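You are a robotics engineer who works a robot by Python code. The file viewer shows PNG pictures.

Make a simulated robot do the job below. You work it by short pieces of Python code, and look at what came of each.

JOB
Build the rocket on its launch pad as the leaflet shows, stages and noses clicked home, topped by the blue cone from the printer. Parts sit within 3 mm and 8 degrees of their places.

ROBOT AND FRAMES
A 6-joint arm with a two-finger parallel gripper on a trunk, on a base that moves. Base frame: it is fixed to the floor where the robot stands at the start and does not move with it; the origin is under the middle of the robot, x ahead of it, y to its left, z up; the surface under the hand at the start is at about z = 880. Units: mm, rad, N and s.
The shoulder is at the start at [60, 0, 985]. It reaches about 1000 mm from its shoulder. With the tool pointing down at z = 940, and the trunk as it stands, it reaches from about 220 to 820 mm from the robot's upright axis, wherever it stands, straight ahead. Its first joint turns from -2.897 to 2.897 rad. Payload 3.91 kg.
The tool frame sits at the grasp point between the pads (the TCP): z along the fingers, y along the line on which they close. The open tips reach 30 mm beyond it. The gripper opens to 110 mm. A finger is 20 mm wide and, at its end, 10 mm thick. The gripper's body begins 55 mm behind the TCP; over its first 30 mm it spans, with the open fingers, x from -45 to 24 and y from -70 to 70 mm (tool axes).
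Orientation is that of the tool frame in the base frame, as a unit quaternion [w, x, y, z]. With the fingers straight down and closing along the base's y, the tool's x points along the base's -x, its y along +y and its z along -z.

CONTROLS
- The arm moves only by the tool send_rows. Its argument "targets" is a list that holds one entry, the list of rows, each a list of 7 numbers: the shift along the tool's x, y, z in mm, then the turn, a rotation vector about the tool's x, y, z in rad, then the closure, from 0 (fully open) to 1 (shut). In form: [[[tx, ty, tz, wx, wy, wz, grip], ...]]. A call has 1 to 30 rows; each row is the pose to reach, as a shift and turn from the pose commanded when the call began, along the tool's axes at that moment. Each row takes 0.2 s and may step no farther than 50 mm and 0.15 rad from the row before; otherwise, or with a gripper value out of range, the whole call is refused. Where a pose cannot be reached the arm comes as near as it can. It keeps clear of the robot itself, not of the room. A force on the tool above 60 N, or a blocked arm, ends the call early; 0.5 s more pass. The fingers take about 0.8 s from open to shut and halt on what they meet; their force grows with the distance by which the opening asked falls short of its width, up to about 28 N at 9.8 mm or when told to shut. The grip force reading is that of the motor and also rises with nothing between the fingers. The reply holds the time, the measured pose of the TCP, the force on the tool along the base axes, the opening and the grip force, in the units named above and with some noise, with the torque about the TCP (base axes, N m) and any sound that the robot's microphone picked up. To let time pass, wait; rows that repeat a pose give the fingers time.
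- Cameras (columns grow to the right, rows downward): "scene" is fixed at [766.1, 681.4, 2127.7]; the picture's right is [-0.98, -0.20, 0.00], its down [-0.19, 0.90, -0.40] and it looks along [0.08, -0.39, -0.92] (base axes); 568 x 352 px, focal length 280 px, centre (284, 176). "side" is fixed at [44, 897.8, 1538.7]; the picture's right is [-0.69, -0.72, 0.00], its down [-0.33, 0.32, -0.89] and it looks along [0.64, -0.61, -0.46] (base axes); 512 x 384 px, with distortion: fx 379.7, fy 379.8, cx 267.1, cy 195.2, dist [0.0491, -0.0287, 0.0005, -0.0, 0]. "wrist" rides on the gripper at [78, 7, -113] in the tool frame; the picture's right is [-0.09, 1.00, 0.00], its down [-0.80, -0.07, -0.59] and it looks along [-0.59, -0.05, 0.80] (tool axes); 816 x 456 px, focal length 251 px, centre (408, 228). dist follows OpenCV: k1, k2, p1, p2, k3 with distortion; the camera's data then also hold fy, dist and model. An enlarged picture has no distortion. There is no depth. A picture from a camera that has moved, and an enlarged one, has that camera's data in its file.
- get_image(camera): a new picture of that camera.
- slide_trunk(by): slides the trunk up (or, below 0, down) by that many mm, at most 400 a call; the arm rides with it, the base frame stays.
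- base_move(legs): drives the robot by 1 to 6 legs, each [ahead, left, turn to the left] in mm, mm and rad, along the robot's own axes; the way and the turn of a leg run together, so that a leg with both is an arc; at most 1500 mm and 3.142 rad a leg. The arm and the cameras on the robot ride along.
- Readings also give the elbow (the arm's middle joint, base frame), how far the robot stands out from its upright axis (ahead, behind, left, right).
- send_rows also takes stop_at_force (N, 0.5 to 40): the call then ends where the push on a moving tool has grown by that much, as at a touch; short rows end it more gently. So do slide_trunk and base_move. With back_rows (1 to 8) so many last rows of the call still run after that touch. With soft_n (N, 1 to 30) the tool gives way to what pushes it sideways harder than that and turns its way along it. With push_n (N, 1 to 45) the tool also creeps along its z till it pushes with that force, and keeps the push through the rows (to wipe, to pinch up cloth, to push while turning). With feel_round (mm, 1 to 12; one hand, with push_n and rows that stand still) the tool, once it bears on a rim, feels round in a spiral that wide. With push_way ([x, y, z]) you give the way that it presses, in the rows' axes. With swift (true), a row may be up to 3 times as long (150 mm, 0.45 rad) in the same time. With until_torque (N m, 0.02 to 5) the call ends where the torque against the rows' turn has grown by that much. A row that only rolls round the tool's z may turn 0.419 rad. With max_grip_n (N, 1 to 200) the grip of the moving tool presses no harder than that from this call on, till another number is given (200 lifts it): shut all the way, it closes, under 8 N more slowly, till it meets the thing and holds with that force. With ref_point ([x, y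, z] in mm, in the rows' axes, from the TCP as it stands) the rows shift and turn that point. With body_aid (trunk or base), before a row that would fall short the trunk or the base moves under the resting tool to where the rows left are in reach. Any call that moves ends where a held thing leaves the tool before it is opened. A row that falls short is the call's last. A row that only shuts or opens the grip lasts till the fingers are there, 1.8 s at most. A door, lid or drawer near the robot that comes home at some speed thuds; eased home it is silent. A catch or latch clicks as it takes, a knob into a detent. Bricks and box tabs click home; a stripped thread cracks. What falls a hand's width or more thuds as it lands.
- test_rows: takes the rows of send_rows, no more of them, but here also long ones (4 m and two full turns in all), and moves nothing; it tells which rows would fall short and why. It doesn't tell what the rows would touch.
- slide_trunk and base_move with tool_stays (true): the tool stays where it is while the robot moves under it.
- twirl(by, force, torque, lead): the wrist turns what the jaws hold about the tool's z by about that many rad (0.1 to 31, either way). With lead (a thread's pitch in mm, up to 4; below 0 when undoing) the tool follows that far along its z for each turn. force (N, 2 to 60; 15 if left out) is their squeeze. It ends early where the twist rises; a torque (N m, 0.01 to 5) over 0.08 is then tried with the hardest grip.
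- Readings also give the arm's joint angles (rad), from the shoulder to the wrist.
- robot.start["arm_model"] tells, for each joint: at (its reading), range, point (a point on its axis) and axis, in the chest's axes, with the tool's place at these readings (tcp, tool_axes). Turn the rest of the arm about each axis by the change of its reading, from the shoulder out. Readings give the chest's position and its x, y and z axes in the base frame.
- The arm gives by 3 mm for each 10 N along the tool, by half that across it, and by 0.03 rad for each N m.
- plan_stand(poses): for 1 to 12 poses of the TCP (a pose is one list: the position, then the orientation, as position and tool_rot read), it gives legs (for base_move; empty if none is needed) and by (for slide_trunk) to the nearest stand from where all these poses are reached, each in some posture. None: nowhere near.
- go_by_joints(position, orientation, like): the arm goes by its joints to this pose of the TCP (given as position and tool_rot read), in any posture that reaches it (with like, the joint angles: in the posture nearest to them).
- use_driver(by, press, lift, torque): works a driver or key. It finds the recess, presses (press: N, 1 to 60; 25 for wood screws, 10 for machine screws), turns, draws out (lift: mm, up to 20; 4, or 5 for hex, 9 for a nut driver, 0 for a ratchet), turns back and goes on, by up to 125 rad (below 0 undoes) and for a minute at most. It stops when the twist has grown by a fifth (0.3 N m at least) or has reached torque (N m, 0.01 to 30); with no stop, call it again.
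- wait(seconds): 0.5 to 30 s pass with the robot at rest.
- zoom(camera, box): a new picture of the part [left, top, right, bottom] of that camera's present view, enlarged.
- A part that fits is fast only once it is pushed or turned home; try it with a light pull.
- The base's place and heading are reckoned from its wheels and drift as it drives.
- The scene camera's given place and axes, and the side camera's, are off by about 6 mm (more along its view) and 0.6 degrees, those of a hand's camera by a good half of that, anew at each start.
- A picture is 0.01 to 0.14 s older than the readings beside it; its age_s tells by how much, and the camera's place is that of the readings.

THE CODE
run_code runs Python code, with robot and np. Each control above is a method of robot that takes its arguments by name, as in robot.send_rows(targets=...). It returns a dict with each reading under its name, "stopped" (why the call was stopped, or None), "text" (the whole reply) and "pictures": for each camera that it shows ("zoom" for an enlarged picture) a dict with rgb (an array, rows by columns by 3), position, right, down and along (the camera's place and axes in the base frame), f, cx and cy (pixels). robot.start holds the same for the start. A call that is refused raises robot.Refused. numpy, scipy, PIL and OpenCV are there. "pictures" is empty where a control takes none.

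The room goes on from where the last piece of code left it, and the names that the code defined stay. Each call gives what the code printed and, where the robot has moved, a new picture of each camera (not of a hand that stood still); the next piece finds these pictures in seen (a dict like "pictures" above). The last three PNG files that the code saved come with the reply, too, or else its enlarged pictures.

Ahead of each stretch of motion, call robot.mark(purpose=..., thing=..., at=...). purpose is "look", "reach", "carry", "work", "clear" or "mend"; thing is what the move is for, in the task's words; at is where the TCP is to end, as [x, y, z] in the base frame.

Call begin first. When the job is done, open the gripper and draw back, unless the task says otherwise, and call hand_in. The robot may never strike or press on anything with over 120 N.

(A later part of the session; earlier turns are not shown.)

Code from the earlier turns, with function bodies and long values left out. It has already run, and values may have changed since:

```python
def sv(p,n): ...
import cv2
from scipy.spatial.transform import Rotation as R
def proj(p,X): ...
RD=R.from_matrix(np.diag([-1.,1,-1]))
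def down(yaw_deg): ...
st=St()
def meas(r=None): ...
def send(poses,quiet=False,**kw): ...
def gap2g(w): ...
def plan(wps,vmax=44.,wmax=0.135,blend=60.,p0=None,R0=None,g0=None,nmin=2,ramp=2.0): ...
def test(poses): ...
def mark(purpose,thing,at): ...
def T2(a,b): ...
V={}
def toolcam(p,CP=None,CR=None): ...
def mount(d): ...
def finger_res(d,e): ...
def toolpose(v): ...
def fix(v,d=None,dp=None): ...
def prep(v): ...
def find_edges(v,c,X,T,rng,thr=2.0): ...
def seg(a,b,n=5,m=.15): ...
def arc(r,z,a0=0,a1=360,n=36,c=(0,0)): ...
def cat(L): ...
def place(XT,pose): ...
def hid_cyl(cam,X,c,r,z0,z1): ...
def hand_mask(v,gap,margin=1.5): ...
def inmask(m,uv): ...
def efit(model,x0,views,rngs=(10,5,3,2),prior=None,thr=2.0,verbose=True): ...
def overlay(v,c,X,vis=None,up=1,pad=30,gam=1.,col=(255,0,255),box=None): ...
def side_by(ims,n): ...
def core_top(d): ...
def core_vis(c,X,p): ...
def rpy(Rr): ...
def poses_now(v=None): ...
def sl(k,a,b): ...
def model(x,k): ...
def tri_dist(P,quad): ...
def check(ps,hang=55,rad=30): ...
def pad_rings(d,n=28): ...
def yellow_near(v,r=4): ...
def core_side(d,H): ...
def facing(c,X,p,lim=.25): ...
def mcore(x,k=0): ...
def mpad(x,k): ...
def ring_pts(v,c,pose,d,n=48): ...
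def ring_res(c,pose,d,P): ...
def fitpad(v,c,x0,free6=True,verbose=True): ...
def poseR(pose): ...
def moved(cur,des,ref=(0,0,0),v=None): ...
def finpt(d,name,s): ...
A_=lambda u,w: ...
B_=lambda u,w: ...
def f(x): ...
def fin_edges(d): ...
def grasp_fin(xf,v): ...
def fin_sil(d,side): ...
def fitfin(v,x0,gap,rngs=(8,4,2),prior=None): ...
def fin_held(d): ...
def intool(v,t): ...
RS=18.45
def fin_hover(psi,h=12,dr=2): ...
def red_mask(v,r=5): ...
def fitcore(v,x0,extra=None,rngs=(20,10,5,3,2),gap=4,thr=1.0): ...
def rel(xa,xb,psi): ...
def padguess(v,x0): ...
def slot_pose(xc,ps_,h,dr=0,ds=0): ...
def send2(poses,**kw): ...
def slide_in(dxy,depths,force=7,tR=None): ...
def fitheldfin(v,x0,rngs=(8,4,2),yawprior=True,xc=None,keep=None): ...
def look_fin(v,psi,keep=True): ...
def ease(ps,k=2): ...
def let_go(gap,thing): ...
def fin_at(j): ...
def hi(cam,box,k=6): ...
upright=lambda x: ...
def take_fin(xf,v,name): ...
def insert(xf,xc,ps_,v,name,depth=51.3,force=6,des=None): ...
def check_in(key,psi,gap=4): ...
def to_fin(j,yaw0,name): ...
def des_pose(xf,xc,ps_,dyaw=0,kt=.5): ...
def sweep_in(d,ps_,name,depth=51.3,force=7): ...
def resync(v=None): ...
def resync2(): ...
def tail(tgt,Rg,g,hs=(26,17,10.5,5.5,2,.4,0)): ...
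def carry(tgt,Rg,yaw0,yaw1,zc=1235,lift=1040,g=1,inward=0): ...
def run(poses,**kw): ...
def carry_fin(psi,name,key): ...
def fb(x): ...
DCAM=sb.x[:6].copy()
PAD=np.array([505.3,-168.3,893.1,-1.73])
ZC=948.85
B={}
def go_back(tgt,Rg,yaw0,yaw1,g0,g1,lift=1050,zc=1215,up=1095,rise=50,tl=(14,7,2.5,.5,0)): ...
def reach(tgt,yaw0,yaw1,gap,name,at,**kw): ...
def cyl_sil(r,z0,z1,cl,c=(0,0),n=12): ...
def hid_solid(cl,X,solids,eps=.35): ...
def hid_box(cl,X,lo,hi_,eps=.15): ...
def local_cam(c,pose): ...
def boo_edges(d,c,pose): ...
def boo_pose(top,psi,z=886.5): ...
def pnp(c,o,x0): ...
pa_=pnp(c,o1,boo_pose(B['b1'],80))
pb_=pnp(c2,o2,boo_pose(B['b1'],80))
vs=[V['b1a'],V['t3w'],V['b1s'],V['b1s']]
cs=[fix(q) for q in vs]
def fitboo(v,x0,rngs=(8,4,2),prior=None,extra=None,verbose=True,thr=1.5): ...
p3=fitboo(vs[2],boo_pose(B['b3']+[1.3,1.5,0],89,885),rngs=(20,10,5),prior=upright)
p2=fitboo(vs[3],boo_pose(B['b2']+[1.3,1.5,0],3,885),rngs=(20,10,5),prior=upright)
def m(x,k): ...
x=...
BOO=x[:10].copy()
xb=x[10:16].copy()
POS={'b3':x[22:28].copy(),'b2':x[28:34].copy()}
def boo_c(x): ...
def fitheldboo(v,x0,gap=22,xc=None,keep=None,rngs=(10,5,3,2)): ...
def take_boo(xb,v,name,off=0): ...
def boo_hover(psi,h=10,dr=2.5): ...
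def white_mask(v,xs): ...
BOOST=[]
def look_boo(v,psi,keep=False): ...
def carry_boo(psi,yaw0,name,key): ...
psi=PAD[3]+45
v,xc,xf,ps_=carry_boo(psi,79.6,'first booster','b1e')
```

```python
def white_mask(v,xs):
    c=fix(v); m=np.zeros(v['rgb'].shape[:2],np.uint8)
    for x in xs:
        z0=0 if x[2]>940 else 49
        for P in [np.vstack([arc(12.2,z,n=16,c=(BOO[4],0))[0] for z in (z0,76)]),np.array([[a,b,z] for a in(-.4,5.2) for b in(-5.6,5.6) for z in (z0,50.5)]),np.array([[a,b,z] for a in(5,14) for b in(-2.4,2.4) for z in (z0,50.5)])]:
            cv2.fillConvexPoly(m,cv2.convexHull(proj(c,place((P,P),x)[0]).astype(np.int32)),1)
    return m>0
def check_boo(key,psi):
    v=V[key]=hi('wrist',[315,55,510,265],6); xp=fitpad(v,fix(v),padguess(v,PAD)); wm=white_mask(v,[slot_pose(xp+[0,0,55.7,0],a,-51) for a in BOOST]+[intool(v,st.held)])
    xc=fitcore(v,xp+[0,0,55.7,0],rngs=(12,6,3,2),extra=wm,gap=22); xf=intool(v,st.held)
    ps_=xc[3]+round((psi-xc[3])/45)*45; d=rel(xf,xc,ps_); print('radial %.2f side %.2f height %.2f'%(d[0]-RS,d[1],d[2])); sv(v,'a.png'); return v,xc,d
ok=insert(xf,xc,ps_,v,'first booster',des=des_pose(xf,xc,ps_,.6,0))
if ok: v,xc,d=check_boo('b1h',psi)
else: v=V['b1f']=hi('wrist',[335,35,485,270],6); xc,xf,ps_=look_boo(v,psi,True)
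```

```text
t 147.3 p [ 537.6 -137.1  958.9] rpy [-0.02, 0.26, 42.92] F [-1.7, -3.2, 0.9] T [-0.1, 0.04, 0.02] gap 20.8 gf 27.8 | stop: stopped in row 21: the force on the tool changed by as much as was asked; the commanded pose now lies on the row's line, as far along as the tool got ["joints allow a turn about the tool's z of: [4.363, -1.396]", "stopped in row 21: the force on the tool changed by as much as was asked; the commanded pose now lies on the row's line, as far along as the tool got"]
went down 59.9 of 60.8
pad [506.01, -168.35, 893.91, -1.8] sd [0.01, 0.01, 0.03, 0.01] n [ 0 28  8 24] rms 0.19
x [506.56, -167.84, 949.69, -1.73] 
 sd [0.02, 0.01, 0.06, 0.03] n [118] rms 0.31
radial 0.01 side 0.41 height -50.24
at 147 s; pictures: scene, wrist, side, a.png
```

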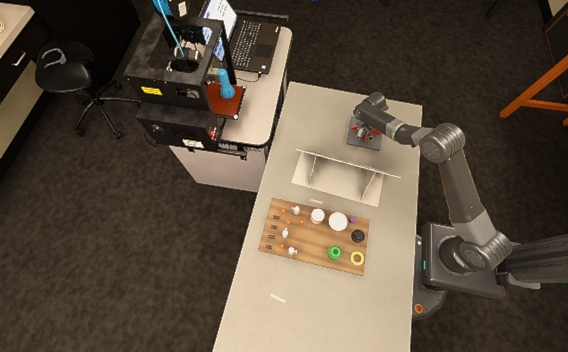

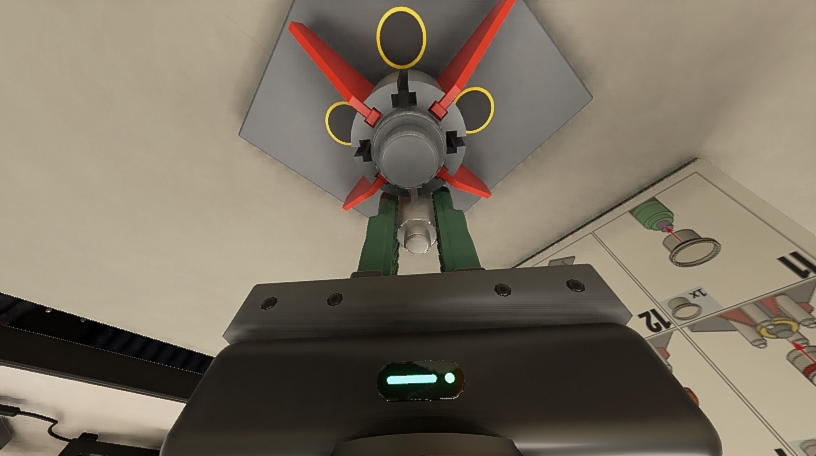

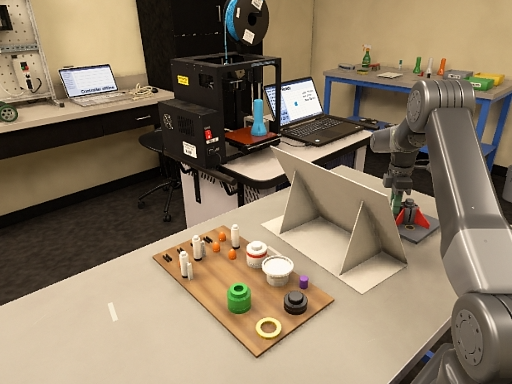

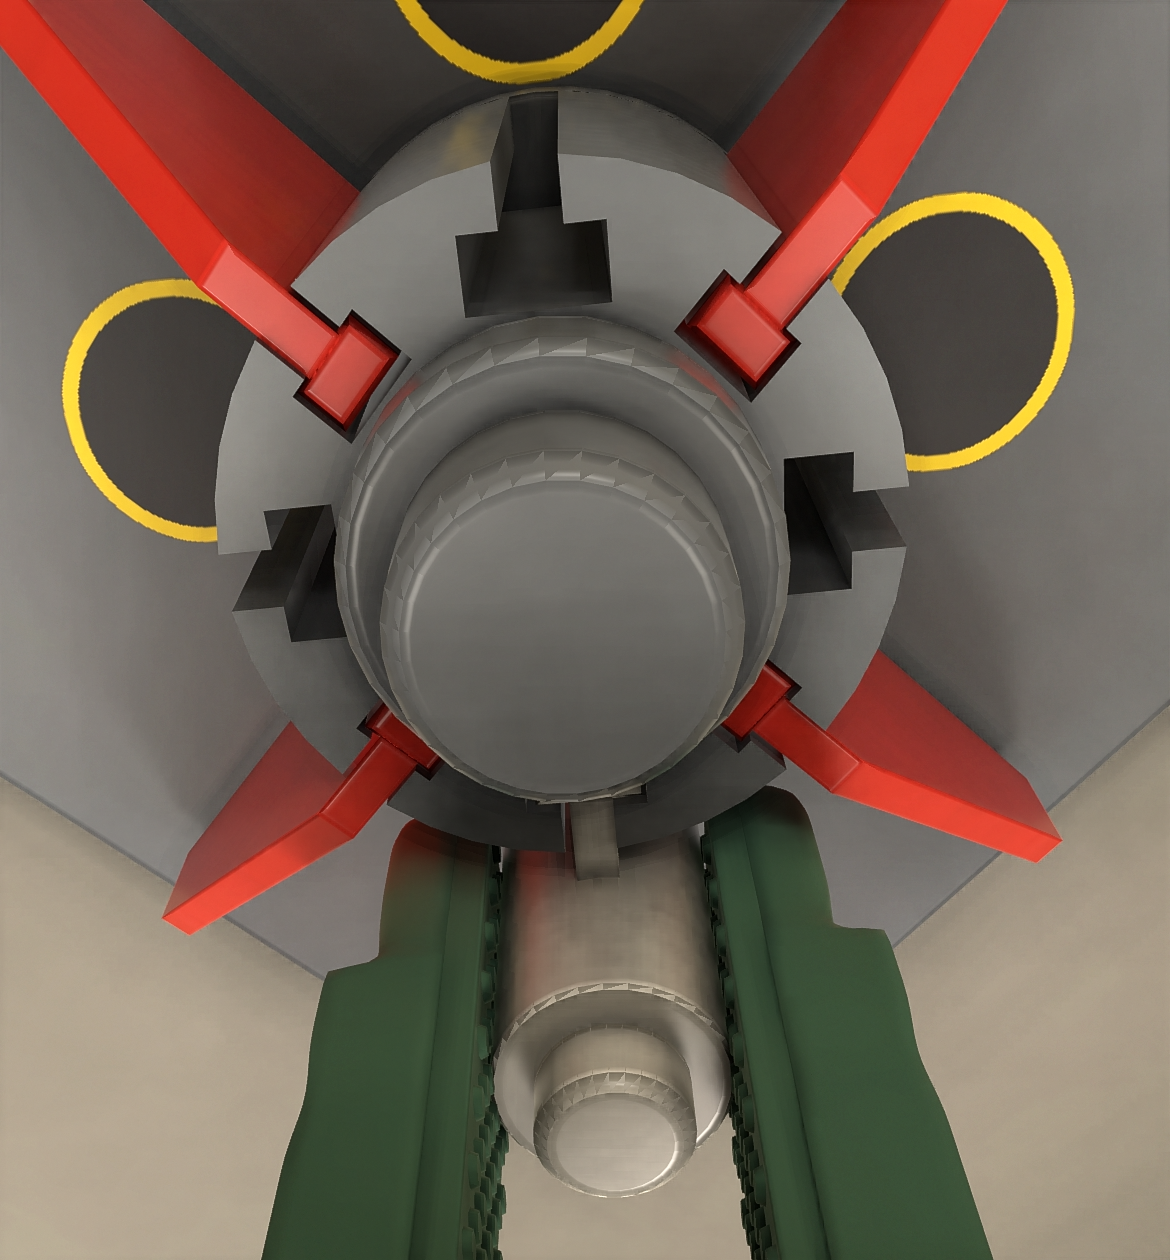

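```python
def to_boo(x0,yaw0,yaw1,name):
    cc=boo_c(x0); reach([cc[0],cc[1],1003],yaw0,yaw1,38,name,cc+[0,0,62],rise=60)
    v=hi('wrist',[350,100,482,220],6); x=fitboo(v,x0,rngs=(24,12,6,3,2),prior=upright); side_by([overlay(v,fix(v),fitboo.X,up=1.5,pad=120)],'a.png')
    good=np.abs(x[:3]-x0[:3]).max()<4 and len(efit.E[0][0])>120
    return v,x,good
BOOST.append(psi); let_go(29,'first booster'); resync2()
POS['b4']=boo_pose(B['b4'],164.5,886.8)
v,xb,good=to_boo(POS['b4'],st.yaw,161,'second booster')
```

```text
t 148.0 p [ 537.5 -136.7  958.5] rpy [0.19, -0.45, 43.07] F [0.5, -0.7, 0.5] T [-0.02, -0.03, 0.01] gap 28.9 gf 0.1 | stop: None ['mean force: [-0.88, -1.34, 0.4]', "joints allow a turn about the tool's z of: [4.363, -1.396]"]
rows 26 ikerr 0.0 hand-leaflet 40 arm-leaflet 118 maxdq 0.12 q4min 0.74 q6max 1.57 q7 -2.80..-1.51
t 154.3 p [ 775.6  321.8 1004.7] rpy [-0.36, 0.06, 160.89] F [-0.8, 0.1, 0.0] T [0.0, -0.02, 0.03] gap 38.1 gf 0.2 | stop: None ["joints allow a turn about the tool's z of: [5.76, -0.175]"]
cmd [775.92, 323.9, 1003.0] [0.0, 0.0, 161.0] | cam [779.03, 322.57, 1004.92] [-0.31, 0.02, 160.79] | tcp [ 775.6  321.8 1004.7] [-0.36, 0.06, 160.89] | fk [ 775.6  322.5 1004.5] [-0.26, -0.04, 160.71]
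x [801.24, 316.99, 887.4, 163.77, -0.03, 0.04] 
 sd [0.06, 0.04, 0.18, 0.08, 0.04, 0.05] n [164] rms 0.4
at 154 s; pictures: scene, wrist, side, a.png
```

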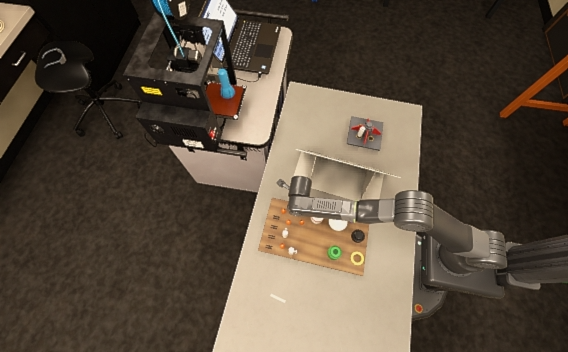

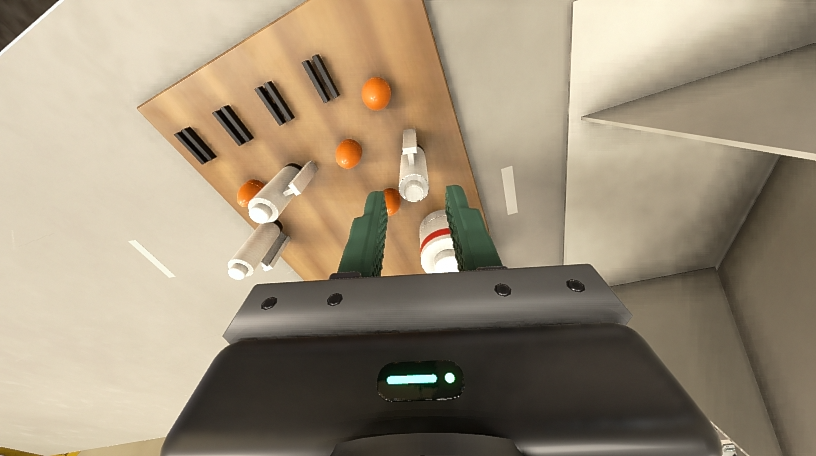

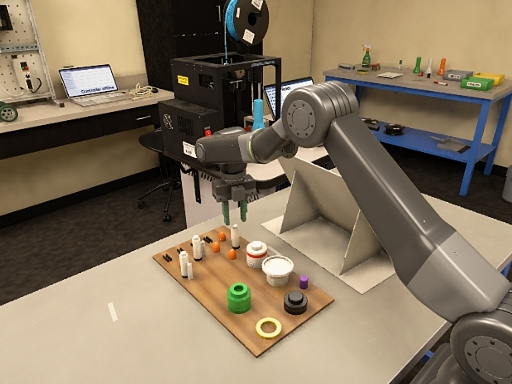

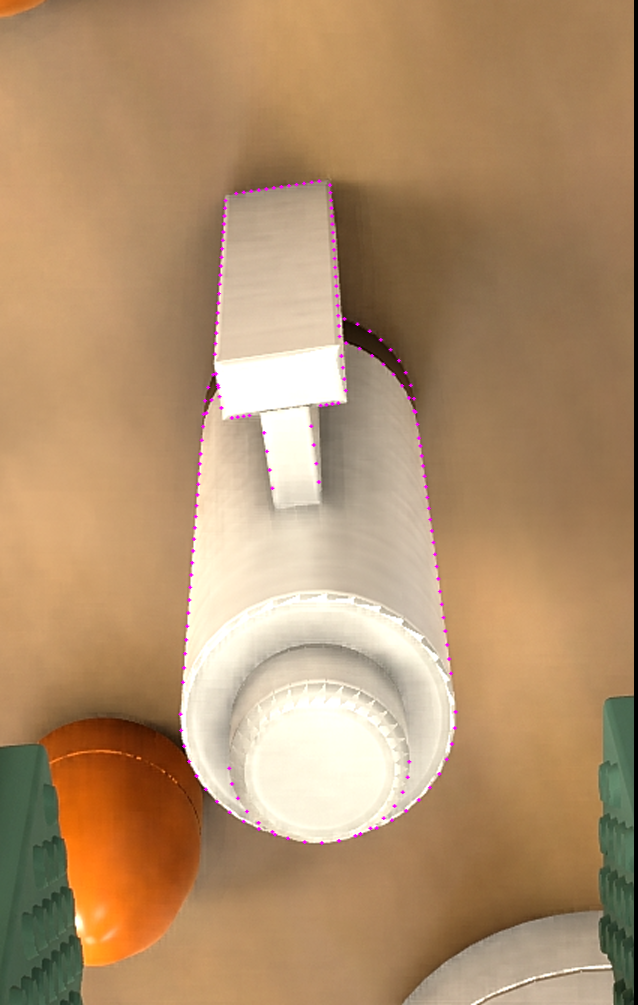

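```python
def take_boo(xb,v,name,off=0):
    resync(v); Rg=down(xb[3]+off); tgt=boo_c(xb)+[0,0,62]
    ps=plan([(tgt+[0,0,44],Rg,gap2g(34)),(tgt,Rg,gap2g(34))],vmax=10,ramp=1.5,blend=14)
    mark('reach',name,tgt); r=send2(ps,stop_at_force=5)
    if r['stopped']: return None
    Rh=Rg.inv()*poseR(xb[:4]); t=Rg.inv().apply(np.array(xb[:3])-tgt)
    w=hi('wrist',[350,130,482,270],6); x=fitheldboo(w,intool(w,(t,Rh)),34,rngs=(20,10,5,3,2)); p,Rt=toolpose(w); cc=Rt.inv().apply(boo_c(x)-p)
    if np.hypot(cc[0],cc[1])>2.5 or len(efit.E[0][0])<100: sv(w,'b.png'); return None
    r=send([(st.p,st.R,1.0)]); poses_now(); st.yaw=xb[3]+off
    w=hi('wrist',[350,130,482,270],6); t=st.held[0]-[0,cc[1],0]; x=fitheldboo(w,intool(w,(t,st.held[1])))
    side_by([overlay(w,fix(w),fitboo.X,up=1.,pad=80)],'b.png'); return w
w=take_boo(xb,v,'second booster')
if w is not None:
    psi=PAD[3]-45; v,xc,xf,ps_=carry_boo(psi,st.yaw,'second booster','b2e')
```

```text
t 157.1 p [776.1 323.  948.7] rpy [-0.08, -0.24, 163.45] F [0.6, 0.3, -1.0] T [0.0, -0.01, -0.02] gap 34.2 gf 0.0 | stop: None ["joints allow a turn about the tool's z of: [5.76, -0.175]"]
x [799.01, 316.81, 886.44, 163.7, 0.11, 0.31] 
 sd [0.05, 0.03, 0.11, 0.05, 0.03, 0.06] n [160] rms 0.34
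booster in tool [24.15, 0.75, 61.64] centre [0.44, 0.89, 61.65] [-0.31, 0.02, -0.35]
t 157.9 p [776.1 322.6 948.8] rpy [-0.19, -0.26, 163.9] F [0.1, -0.3, -0.1] T [0.01, 0.0, 0.0] gap 20.9 gf 27.7 | stop: None ['mean force: [0.11, 0.07, 0.16]', "joints allow a turn about the tool's z of: [5.76, -0.175]"]
cmd [778.48, 323.62, 949.41] [0.0, 0.0, 163.77] | cam [776.67, 323.23, 949.58] [-0.23, -0.33, 163.88] | tcp [776.1 322.6 948.8] [-0.19, -0.26, 163.9] | fk [775.  323.9 948.1] [-0.17, -0.3, 163.89]
x [799.43, 316.44, 887.96, 163.64, 0.04, 0.32] 
 sd [0.06, 0.03, 0.15, 0.07, 0.04, 0.07] n [116] rms 0.32
booster in tool [24.1, 0.45, 61.48] centre [0.39, 0.35, 61.49] [-0.28, 0.01, 0.23]
rows 38 ikerr 0.0 hand-leaflet 38 arm-leaflet 102 maxdq 0.13 q4min 0.39 q6max 1.64 q7 -2.85..-0.02
[ 535.9 -201.3 1020.3] -46.49892520262083
t 167.0 p [ 534.6 -201.9 1019.1] rpy [0.06, 0.15, -46.67] F [0.9, -0.6, 0.0] T [-0.02, 0.03, -0.01] gap 20.9 gf 28.2 | stop: None ["joints allow a turn about the tool's z of: [2.967, -2.967]"]
cmd [535.93, -201.34, 1020.33] [0.0, 0.0, -46.5] | cam [533.63, -201.98, 1017.96] [-0.03, 0.03, -46.6] | tcp [ 534.6 -201.9 1019.1] [0.06, 0.15, -46.67] | fk [ 532.9 -200.7 1018.9] [0.14, 0.13, -46.69]
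pad [505.16, -168.93, 892.14, -1.71] sd [0.01, 0.01, 0.06, 0.01] n [14 26 38  8] rms 0.21
x [505.56, -168.49, 947.75, -1.63] 
 sd [0.02, 0.02, 0.1, 0.05] n [99] rms 0.21
x [517.19, -184.1, 956.83, -46.85, 0.11, -0.09] 
 sd [0.04, 0.05, 0.14, 0.06, 0.05, 0.05] n [117] rms 0.34
booster in tool [24.25, 0.37, 61.15] centre [0.54, 0.27, 61.14] [-0.17, -0.02, 0.24]
booster in slot: radial 0.88 side -2.27 height 9.08 yaw -0.21 tilt 0.14 0.01 | core-pad [-0.04, 0.59, 55.61]
at 167 s; pictures: scene, wrist, side, b.png, a.png
```

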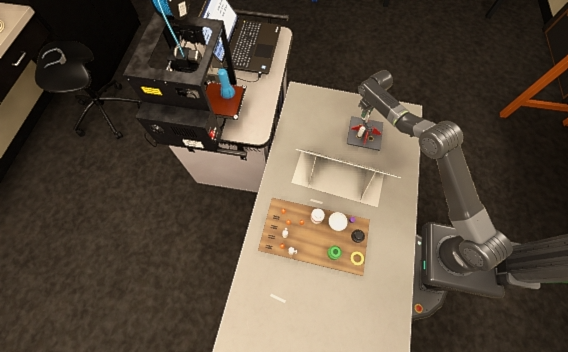

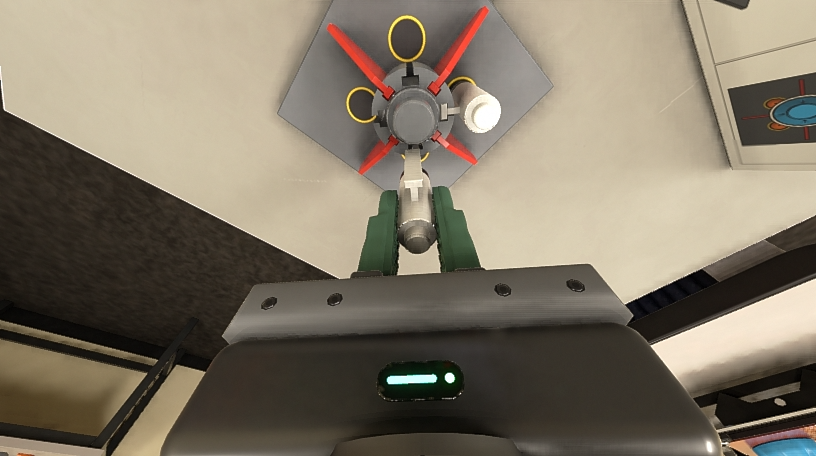

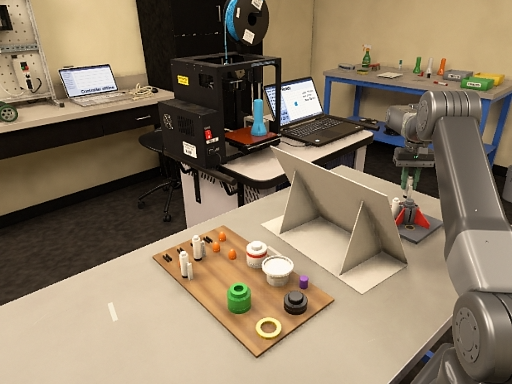

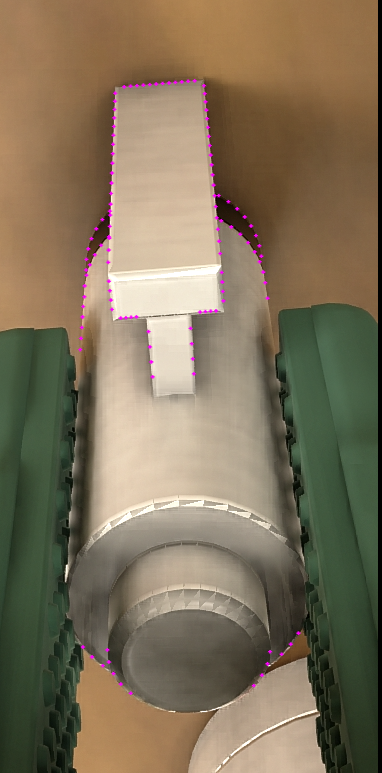

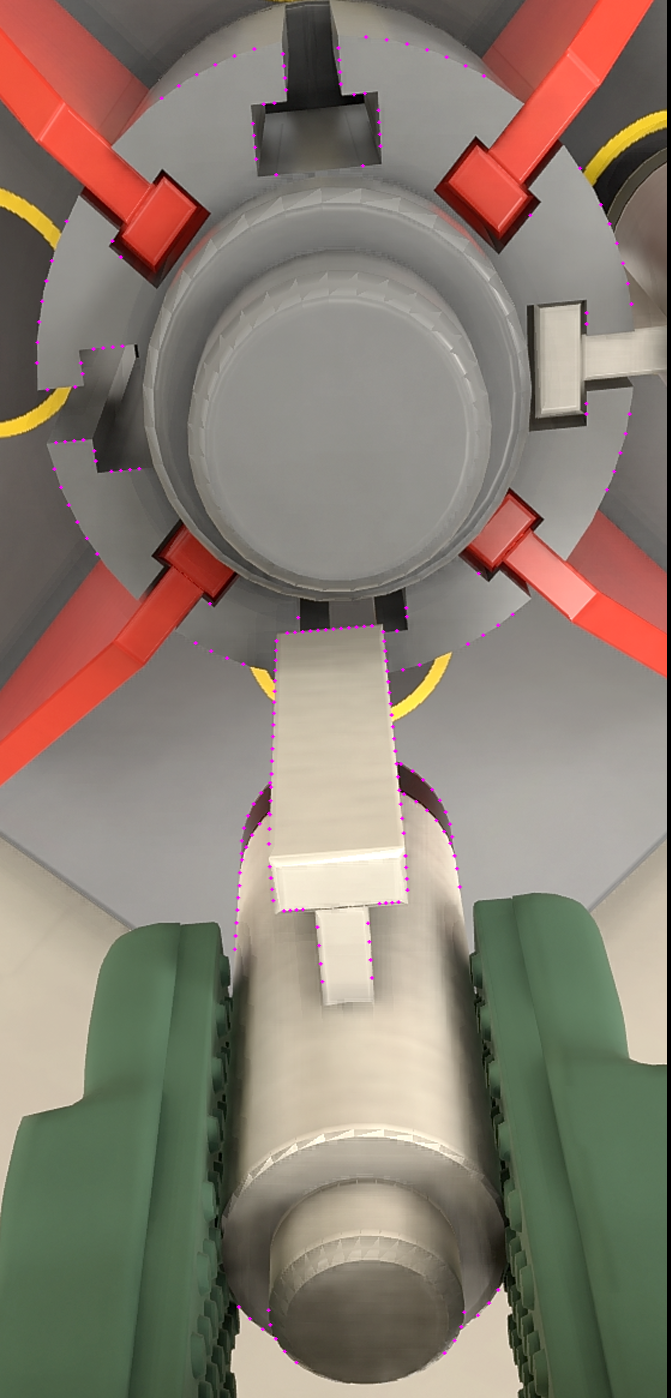

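```python
ok=insert(xf,xc,ps_,v,'second booster',depth=50.3,des=des_pose(xf,xc,ps_,0,0))
if ok: v,xc,d=check_boo('b2h',psi)
else: v=V['b2f']=hi('wrist',[335,35,485,270],6); xc,xf,ps_=look_boo(v,psi,True)
```

```text
t 169.3 p [ 535.5 -199.1 1008.8] rpy [0.11, 0.05, -46.67] F [0.3, -2.3, -1.2] T [-0.04, -0.05, 0.0] gap 20.9 gf 28.0 | stop: stopped in row 9: the force on the tool changed by as much as was asked; the commanded pose now lies on the row's line, as far along as the tool got ["joints allow a turn about the tool's z of: [2.967, -2.967]", "stopped in row 9: the force on the tool changed by as much as was asked; the commanded pose now lies on the row's line, as far along as the tool got"]
went down 10.3 of 59.4
pad [505.02, -169.09, 892.1, -1.73] sd [0.01, 0.01, 0.06, 0.01] n [16 27 36  5] rms 0.23
x [505.32, -168.62, 947.77, -1.75] 
 sd [0.02, 0.02, 0.09, 0.05] n [104] rms 0.21
x [517.75, -181.46, 947.27, -46.87, 0.07, -0.15] 
 sd [0.06, 0.06, 0.13, 0.07, 0.07, 0.07] n [85] rms 0.35
booster in tool [24.24, 0.36, 61.15] centre [0.53, 0.25, 61.13] [-0.15, -0.04, 0.25]
booster in slot: radial -0.57 side 0.26 height -0.50 yaw -0.13 tilt 0.16 -0.06 | core-pad [-0.14, 0.54, 55.67]
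at 169 s; pictures: scene, wrist, side, a.png
```

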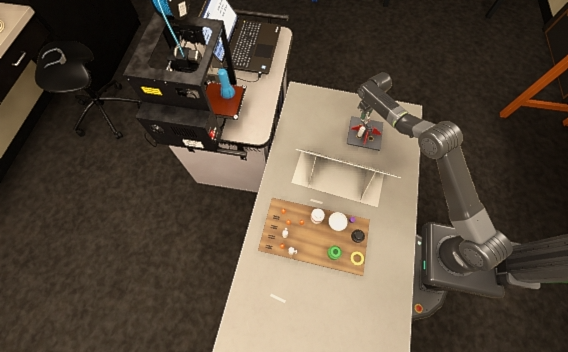

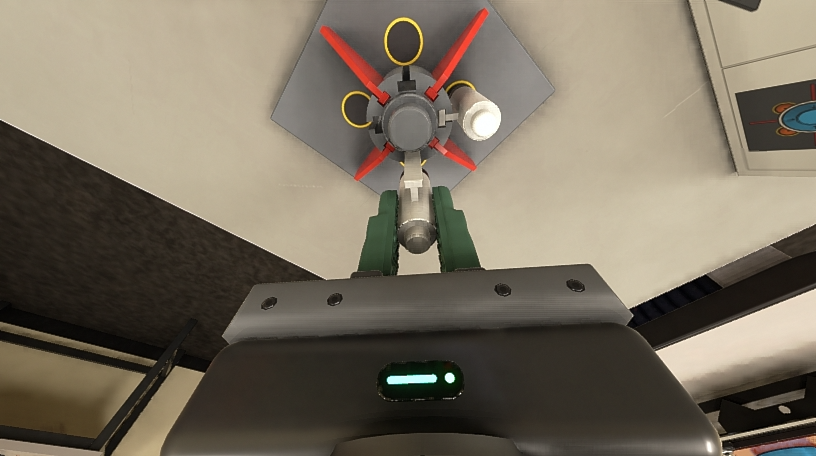

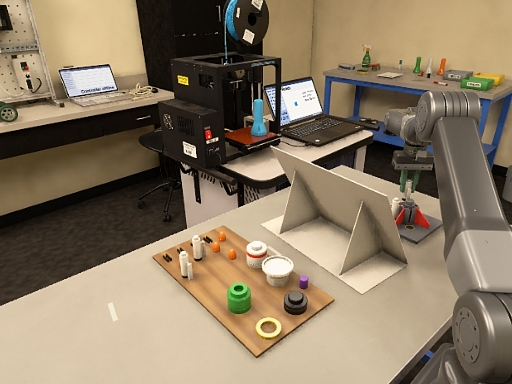

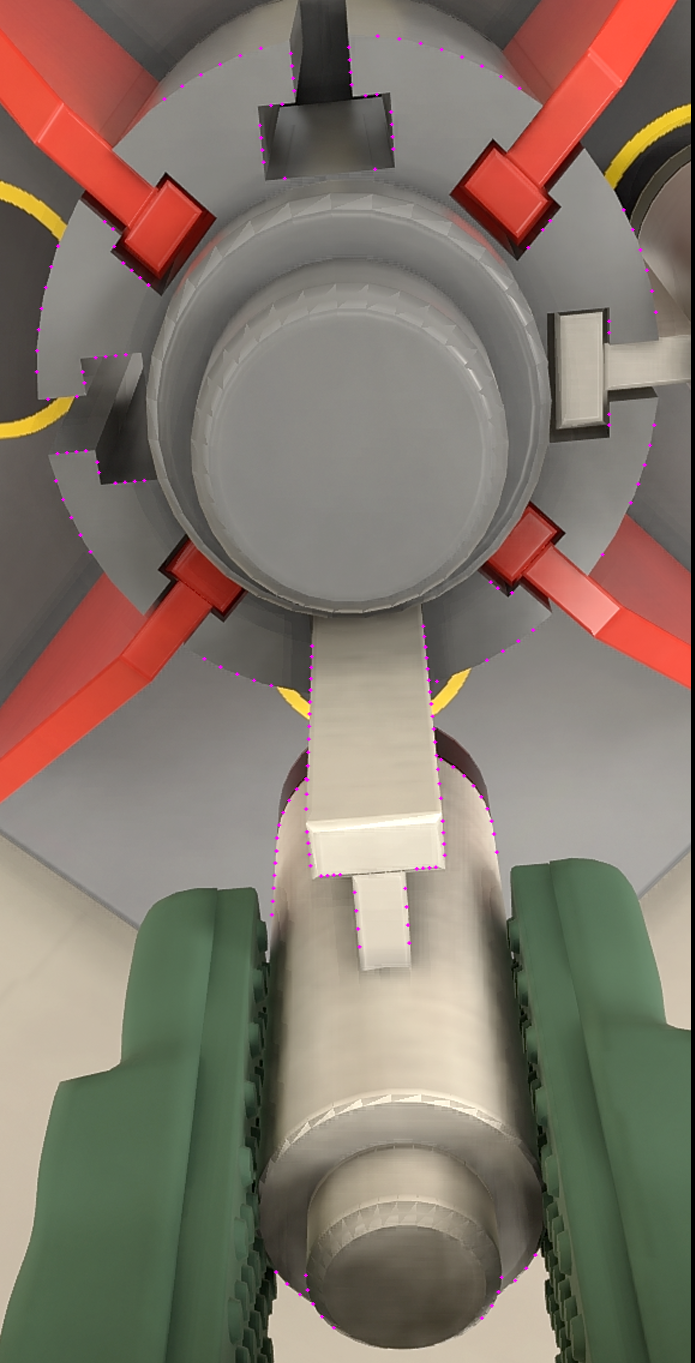

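```python
ok=sweep_in((-.7,.35),ps_,'second booster',depth=49.8)
if ok: v,xc,d=check_boo('b2h',psi)
else: v=V['b2g']=hi('wrist',[335,35,485,270],6); xc,xf,ps_=look_boo(v,psi,True)
```

```text
t 174.3 p [ 536.3 -198.4  958.8] rpy [0.06, 0.15, -46.67] F [0.8, 0.6, 0.4] T [0.01, 0.0, 0.0] gap 20.9 gf 27.5 | stop: stopped in row 22: the force on the tool changed by as much as was asked; the commanded pose now lies on the row's line, as far along as the tool got ["joints allow a turn about the tool's z of: [2.967, -2.967]", "stopped in row 22: the force on the tool changed by as much as was asked; the commanded pose now lies on the row's line, as far along as the tool got"]
went down 50.0
pad [505.09, -169.12, 892.42, -1.75] sd [0.01, 0.02, 0.06, 0.02] n [ 9 10 25  0] rms 0.22
x [505.39, -168.93, 948.08, -1.19] 
 sd [0.01, 0.02, 0.05, 0.04] n [108] rms 0.33
radial -0.15 side 0.47 height -50.11
at 174 s; pictures: scene, wrist, side, a.png
```

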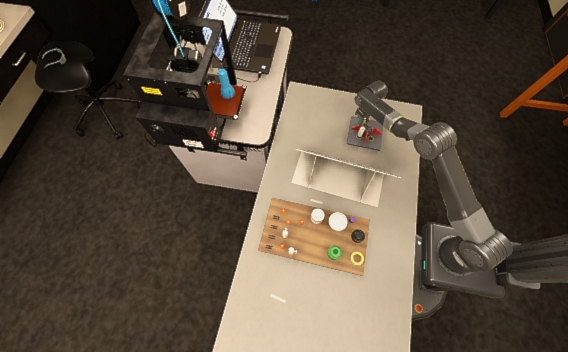

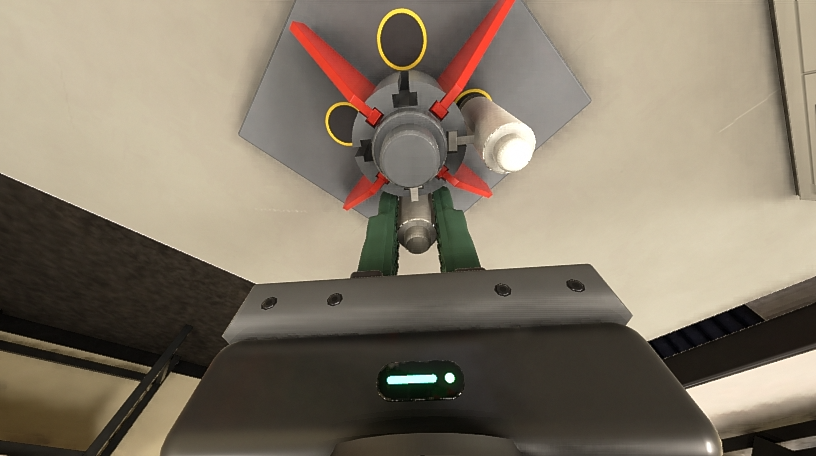

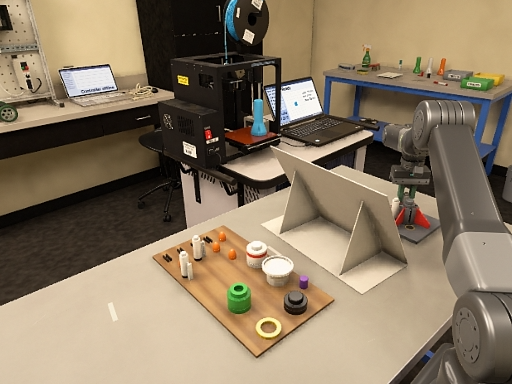

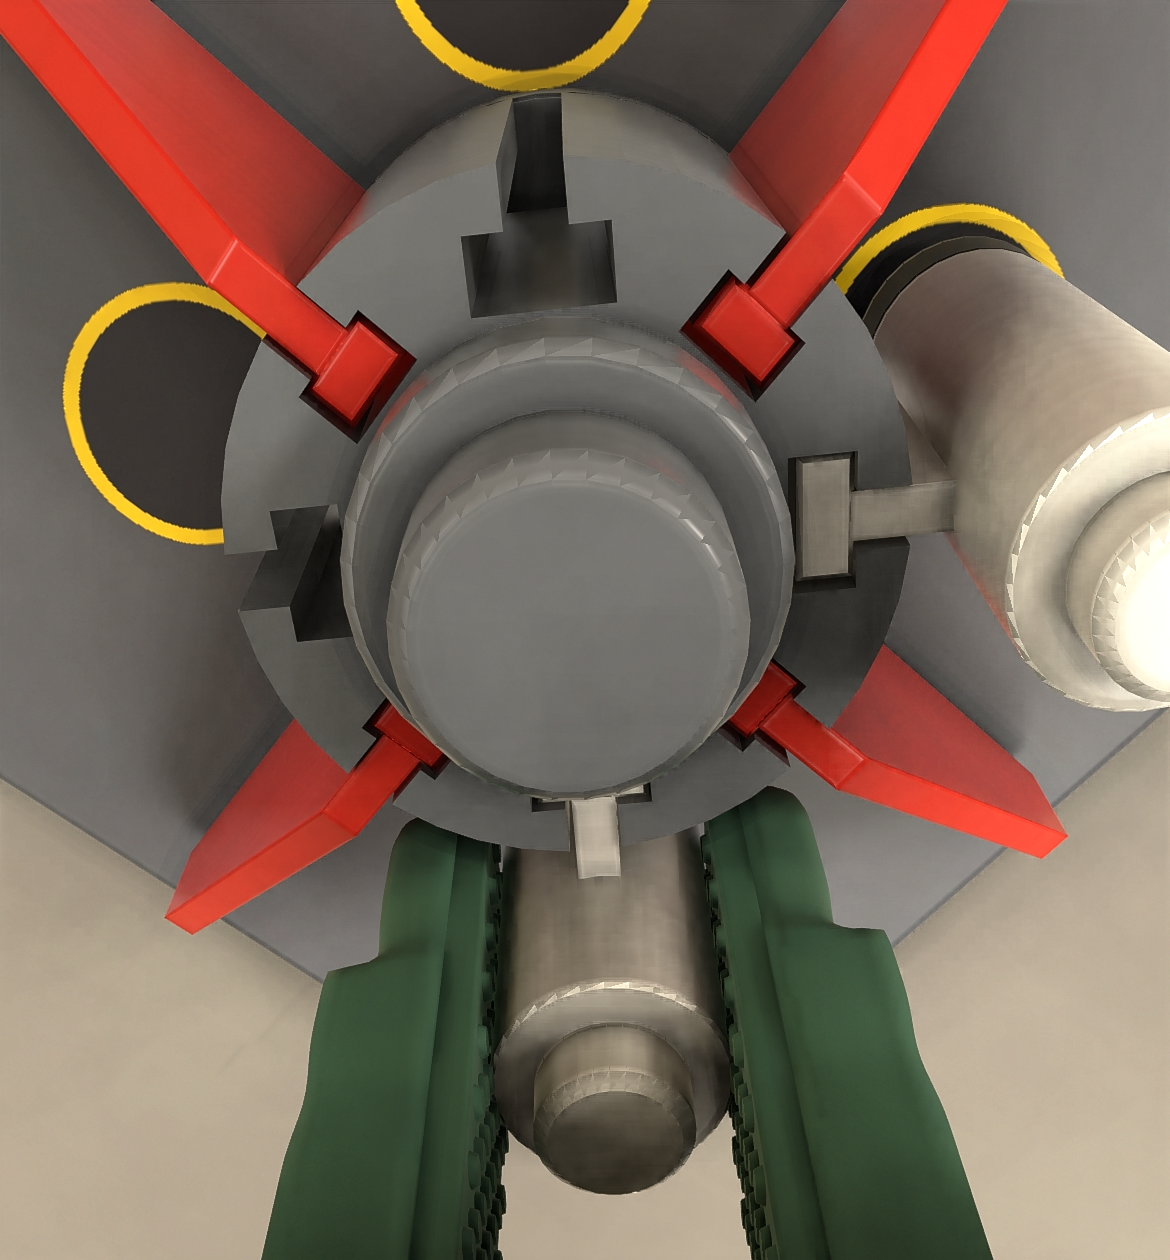

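```python
BOOST.append(psi); let_go(29,'second booster'); resync2()
x0=POS['b3'].copy(); x0[:2]-=[1.5,.5]
v,xb,good=to_boo(x0,st.yaw,89,'third booster')
w=take_boo(xb,v,'third booster') if good else None
if w is not None:
    psi=PAD[3]-135; v,xc,xf,ps_=carry_boo(psi,st.yaw,'third booster','b3e')
```

```text
t 175.1 p [ 536.7 -198.2  958.5] rpy [0.12, 0.3, -46.67] F [-0.7, -0.4, 0.1] T [0.03, 0.03, -0.03] gap 29.1 gf 0.1 | stop: None ['mean force: [0.34, 0.26, 0.24]', "joints allow a turn about the tool's z of: [2.967, -2.967]"]
rows 29 ikerr 0.0 hand-leaflet 40 arm-leaflet 90 maxdq 0.12 q4min 0.51 q6max 1.58 q7 -1.39..-0.02
t 182.1 p [ 807.5  436.8 1005.3] rpy [0.08, 0.08, 88.54] F [0.3, 0.6, -0.7] T [0.02, 0.02, 0.01] gap 37.9 gf 0.0 | stop: None ["joints allow a turn about the tool's z of: [4.363, -1.571]"]
cmd [806.84, 436.19, 1003.0] [0.0, 0.0, 89.0] | cam [807.58, 435.61, 1005.31] [0.02, -0.01, 88.58] | tcp [ 807.5  436.8 1005.3] [0.08, 0.08, 88.54] | fk [ 808.5  436.5 1005.8] [0.07, 0.04, 88.54]
x [806.16, 411.61, 887.08, 88.86, 0.01, -0.02] 
 sd [0.03, 0.06, 0.18, 0.06, 0.06, 0.03] n [172] rms 0.27
t 184.9 p [808.2 436.7 948.8] rpy [0.24, 0.08, 89.03] F [-0.4, 0.0, -0.4] T [0.01, 0.03, 0.0] gap 33.9 gf 0.0 | stop: None ["joints allow a turn about the tool's z of: [4.363, -1.571]"]
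x [805.75, 412.55, 887.66, 88.95, 0.25, 0.07] 
 sd [0.02, 0.06, 0.13, 0.06, 0.08, 0.03] n [157] rms 0.41
booster in tool [23.15, 0.73, 61.35] centre [-0.56, 0.7, 61.26] [0.15, -0.21, 0.07]
t 185.7 p [808.  436.7 949. ] rpy [-0.16, -0.0, 88.95] F [0.8, 0.0, 0.4] T [0.0, -0.04, 0.0] gap 21.0 gf 28.1 | stop: None ['mean force: [0.39, -0.18, -0.17]', "joints allow a turn about the tool's z of: [4.363, -1.571]"]
cmd [806.63, 435.31, 949.08] [0.0, 0.0, 88.86] | cam [807.52, 436.18, 948.8] [-0.31, -0.12, 88.96] | tcp [808.  436.7 949. ] [-0.16, -0.0, 88.95] | fk [808.3 436.4 948.6] [-0.21, -0.01, 88.94]
x [807.08, 413.08, 887.24, 88.92, 0.39, -0.09] 
 sd [0.02, 0.07, 0.17, 0.07, 0.07, 0.03] n [116] rms 0.34
booster in tool [23.24, 0.35, 61.52] centre [-0.47, 0.34, 61.4] [-0.23, -0.27, 0.04]
rows 39 ikerr 0.0 hand-leaflet 38 arm-leaflet 144 maxdq 0.12 q4min 0.58 q6max 1.66 q7 -1.39..1.49
[ 472.9 -198.3 1020.4] -136.6920230224644
t 195.1 p [ 471.3 -200.7 1017.7] rpy [-0.17, 0.19, -137.04] F [1.0, -0.4, -0.3] T [0.01, 0.02, -0.01] gap 21.0 gf 27.9 | stop: None ["joints allow a turn about the tool's z of: [1.396, -4.363]"]
cmd [472.89, -198.34, 1020.37] [0.0, 0.0, -136.69] | cam [471.19, -199.91, 1017.92] [-0.2, 0.15, -136.82] | tcp [ 471.3 -200.7 1017.7] [-0.17, 0.19, -137.04] | fk [ 471.4 -199.1 1018.8] [-0.17, 0.15, -136.77]
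pad [505.02, -168.52, 893.17, -1.7] sd [0.02, 0.01, 0.06, 0.01] n [10 34 10 15] rms 0.31
x [505.15, -168.16, 948.86, -1.2] 
 sd [0.02, 0.02, 0.09, 0.04] n [104] rms 0.23
x [488.35, -183.89, 956.7, -136.86, -0.07, 0.15] 
 sd [0.05, 0.04, 0.13, 0.07, 0.05, 0.06] n [115] rms 0.34
booster in tool [23.31, 0.27, 61.28] centre [-0.4, 0.26, 61.16] [-0.15, -0.31, 0.04]
booster in slot: radial 4.57 side -0.28 height 7.84 yaw -0.66 tilt -0.05 -0.16 | core-pad [-0.34, -0.17, 55.68]
at 195 s; pictures: scene, wrist, side, b.png, a.png
```

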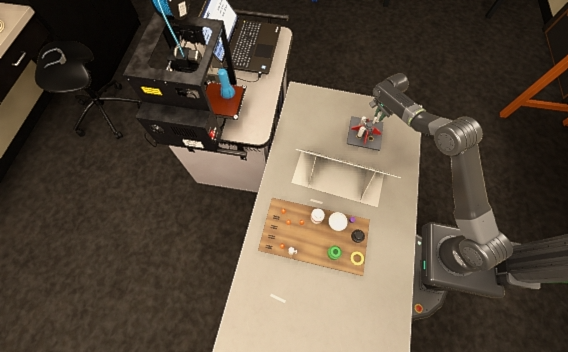

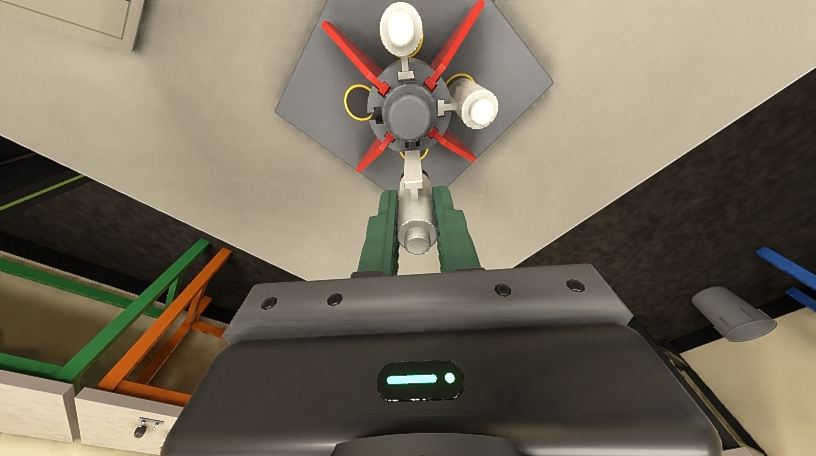

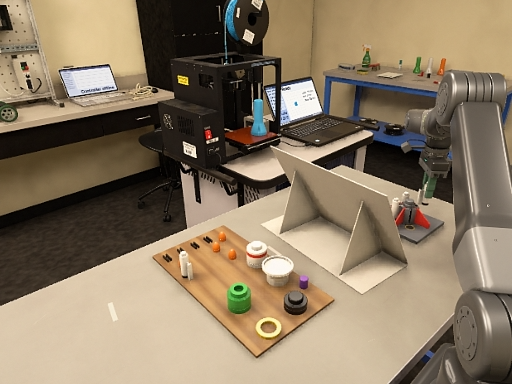

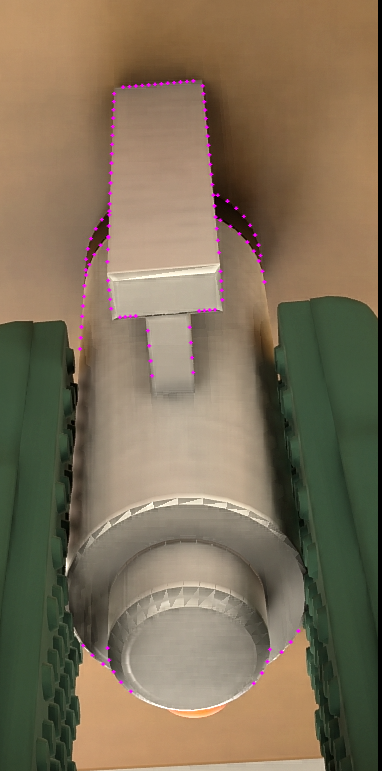

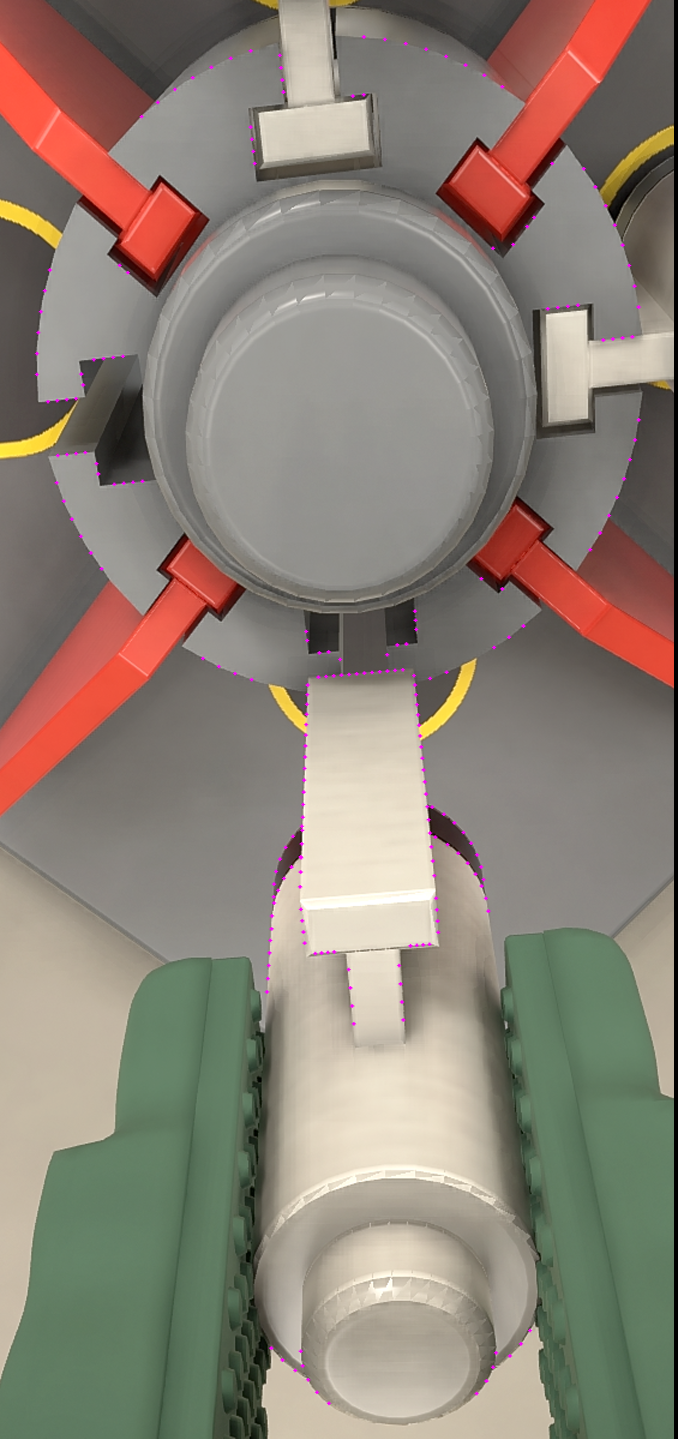

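```python
def insert(xf,xc,ps_,v,name,depth=51.3,force=6,des=None):
    h=xf[2]-xc[2]; tp,tR=moved(xf,slot_pose(xc,ps_,h) if des is None else des,v=v); p0=st.p.copy()
    rv=(tR*st.R.inv()).as_rotvec(); ps=[]; e=np.linalg.norm(tp-p0)
    fr=[.35,.7,.92,1,1] if e>2.5 else [.5,.9,1] if e>1.2 else [.7,1]
    hs=np.linspace(h,min(h,max(2.5,h*.4)),len(fr)+1)[1:]
    for s,hh in zip(fr,hs): ps.append((p0+(tp-p0)*s-[0,0,h-hh],R.from_rotvec(rv*s)*st.R,1))
    z=[a for a in [5,3.5,2,.8,-.4,-1.6] if a<hs[-1]-.5]+[-3.5,-7]+list(np.arange(-11.5,-depth+4,-4.8))+[-depth+2.5,-depth+.5,-depth-1,-depth-2.5,-depth-4,-depth-5.5]
    ps+=[(tp-[0,0,h-a],tR,1) for a in z]
    z0=meas()[0][2]; mark('work',name,meas()[0]-[0,0,h+depth]); r=send2(ps[:30],stop_at_force=force); dz=z0-meas()[0][2]; print('went down %.1f of %.1f'%(dz,h+depth)); return dz>h+depth-3
ok=insert(xf,xc,ps_,v,'third booster',depth=50.3,des=des_pose(xf,xc,ps_,-.5,0))
if ok: v,xc,d=check_boo('b3h',psi)
else: v=V['b3f']=hi('wrist',[335,35,485,270],6); xc,xf,ps_=look_boo(v,psi,True)
```

```text
t 197.8 p [ 474.  -197.1 1011.1] rpy [-0.17, 0.19, -137.04] F [-0.9, 0.2, 1.0] T [0.0, 0.0, 0.0] gap 21.0 gf 28.7 | stop: stopped in row 11: the force on the tool changed by as much as was asked; the commanded pose now lies on the row's line, as far along as the tool got ["joints allow a turn about the tool's z of: [1.396, -4.363]", "stopped in row 11: the force on the tool changed by as much as was asked; the commanded pose now lies on the row's line, as far along as the tool got"]
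went down 6.6 of 58.1
pad [504.52, -168.63, 893.48, -1.67] sd [0.02, 0.01, 0.06, 0.02] n [ 0 33  6 16] rms 0.28
x [504.79, -168.32, 949.15, -1.17] 
 sd [0.02, 0.02, 0.1, 0.05] n [94] rms 0.26
x [491.11, -180.94, 950.15, -136.85, -0.07, 0.28] 
 sd [0.05, 0.05, 0.12, 0.06, 0.06, 0.06] n [97] rms 0.28
booster in tool [23.27, 0.26, 61.3] centre [-0.44, 0.25, 61.15] [-0.14, -0.34, 0.03]
booster in slot: radial 0.16 side -0.36 height 1.01 yaw -0.68 tilt -0.14 -0.25 | core-pad [-0.41, -0.04, 55.66]
at 198 s; pictures: scene, wrist, side, a.png
```

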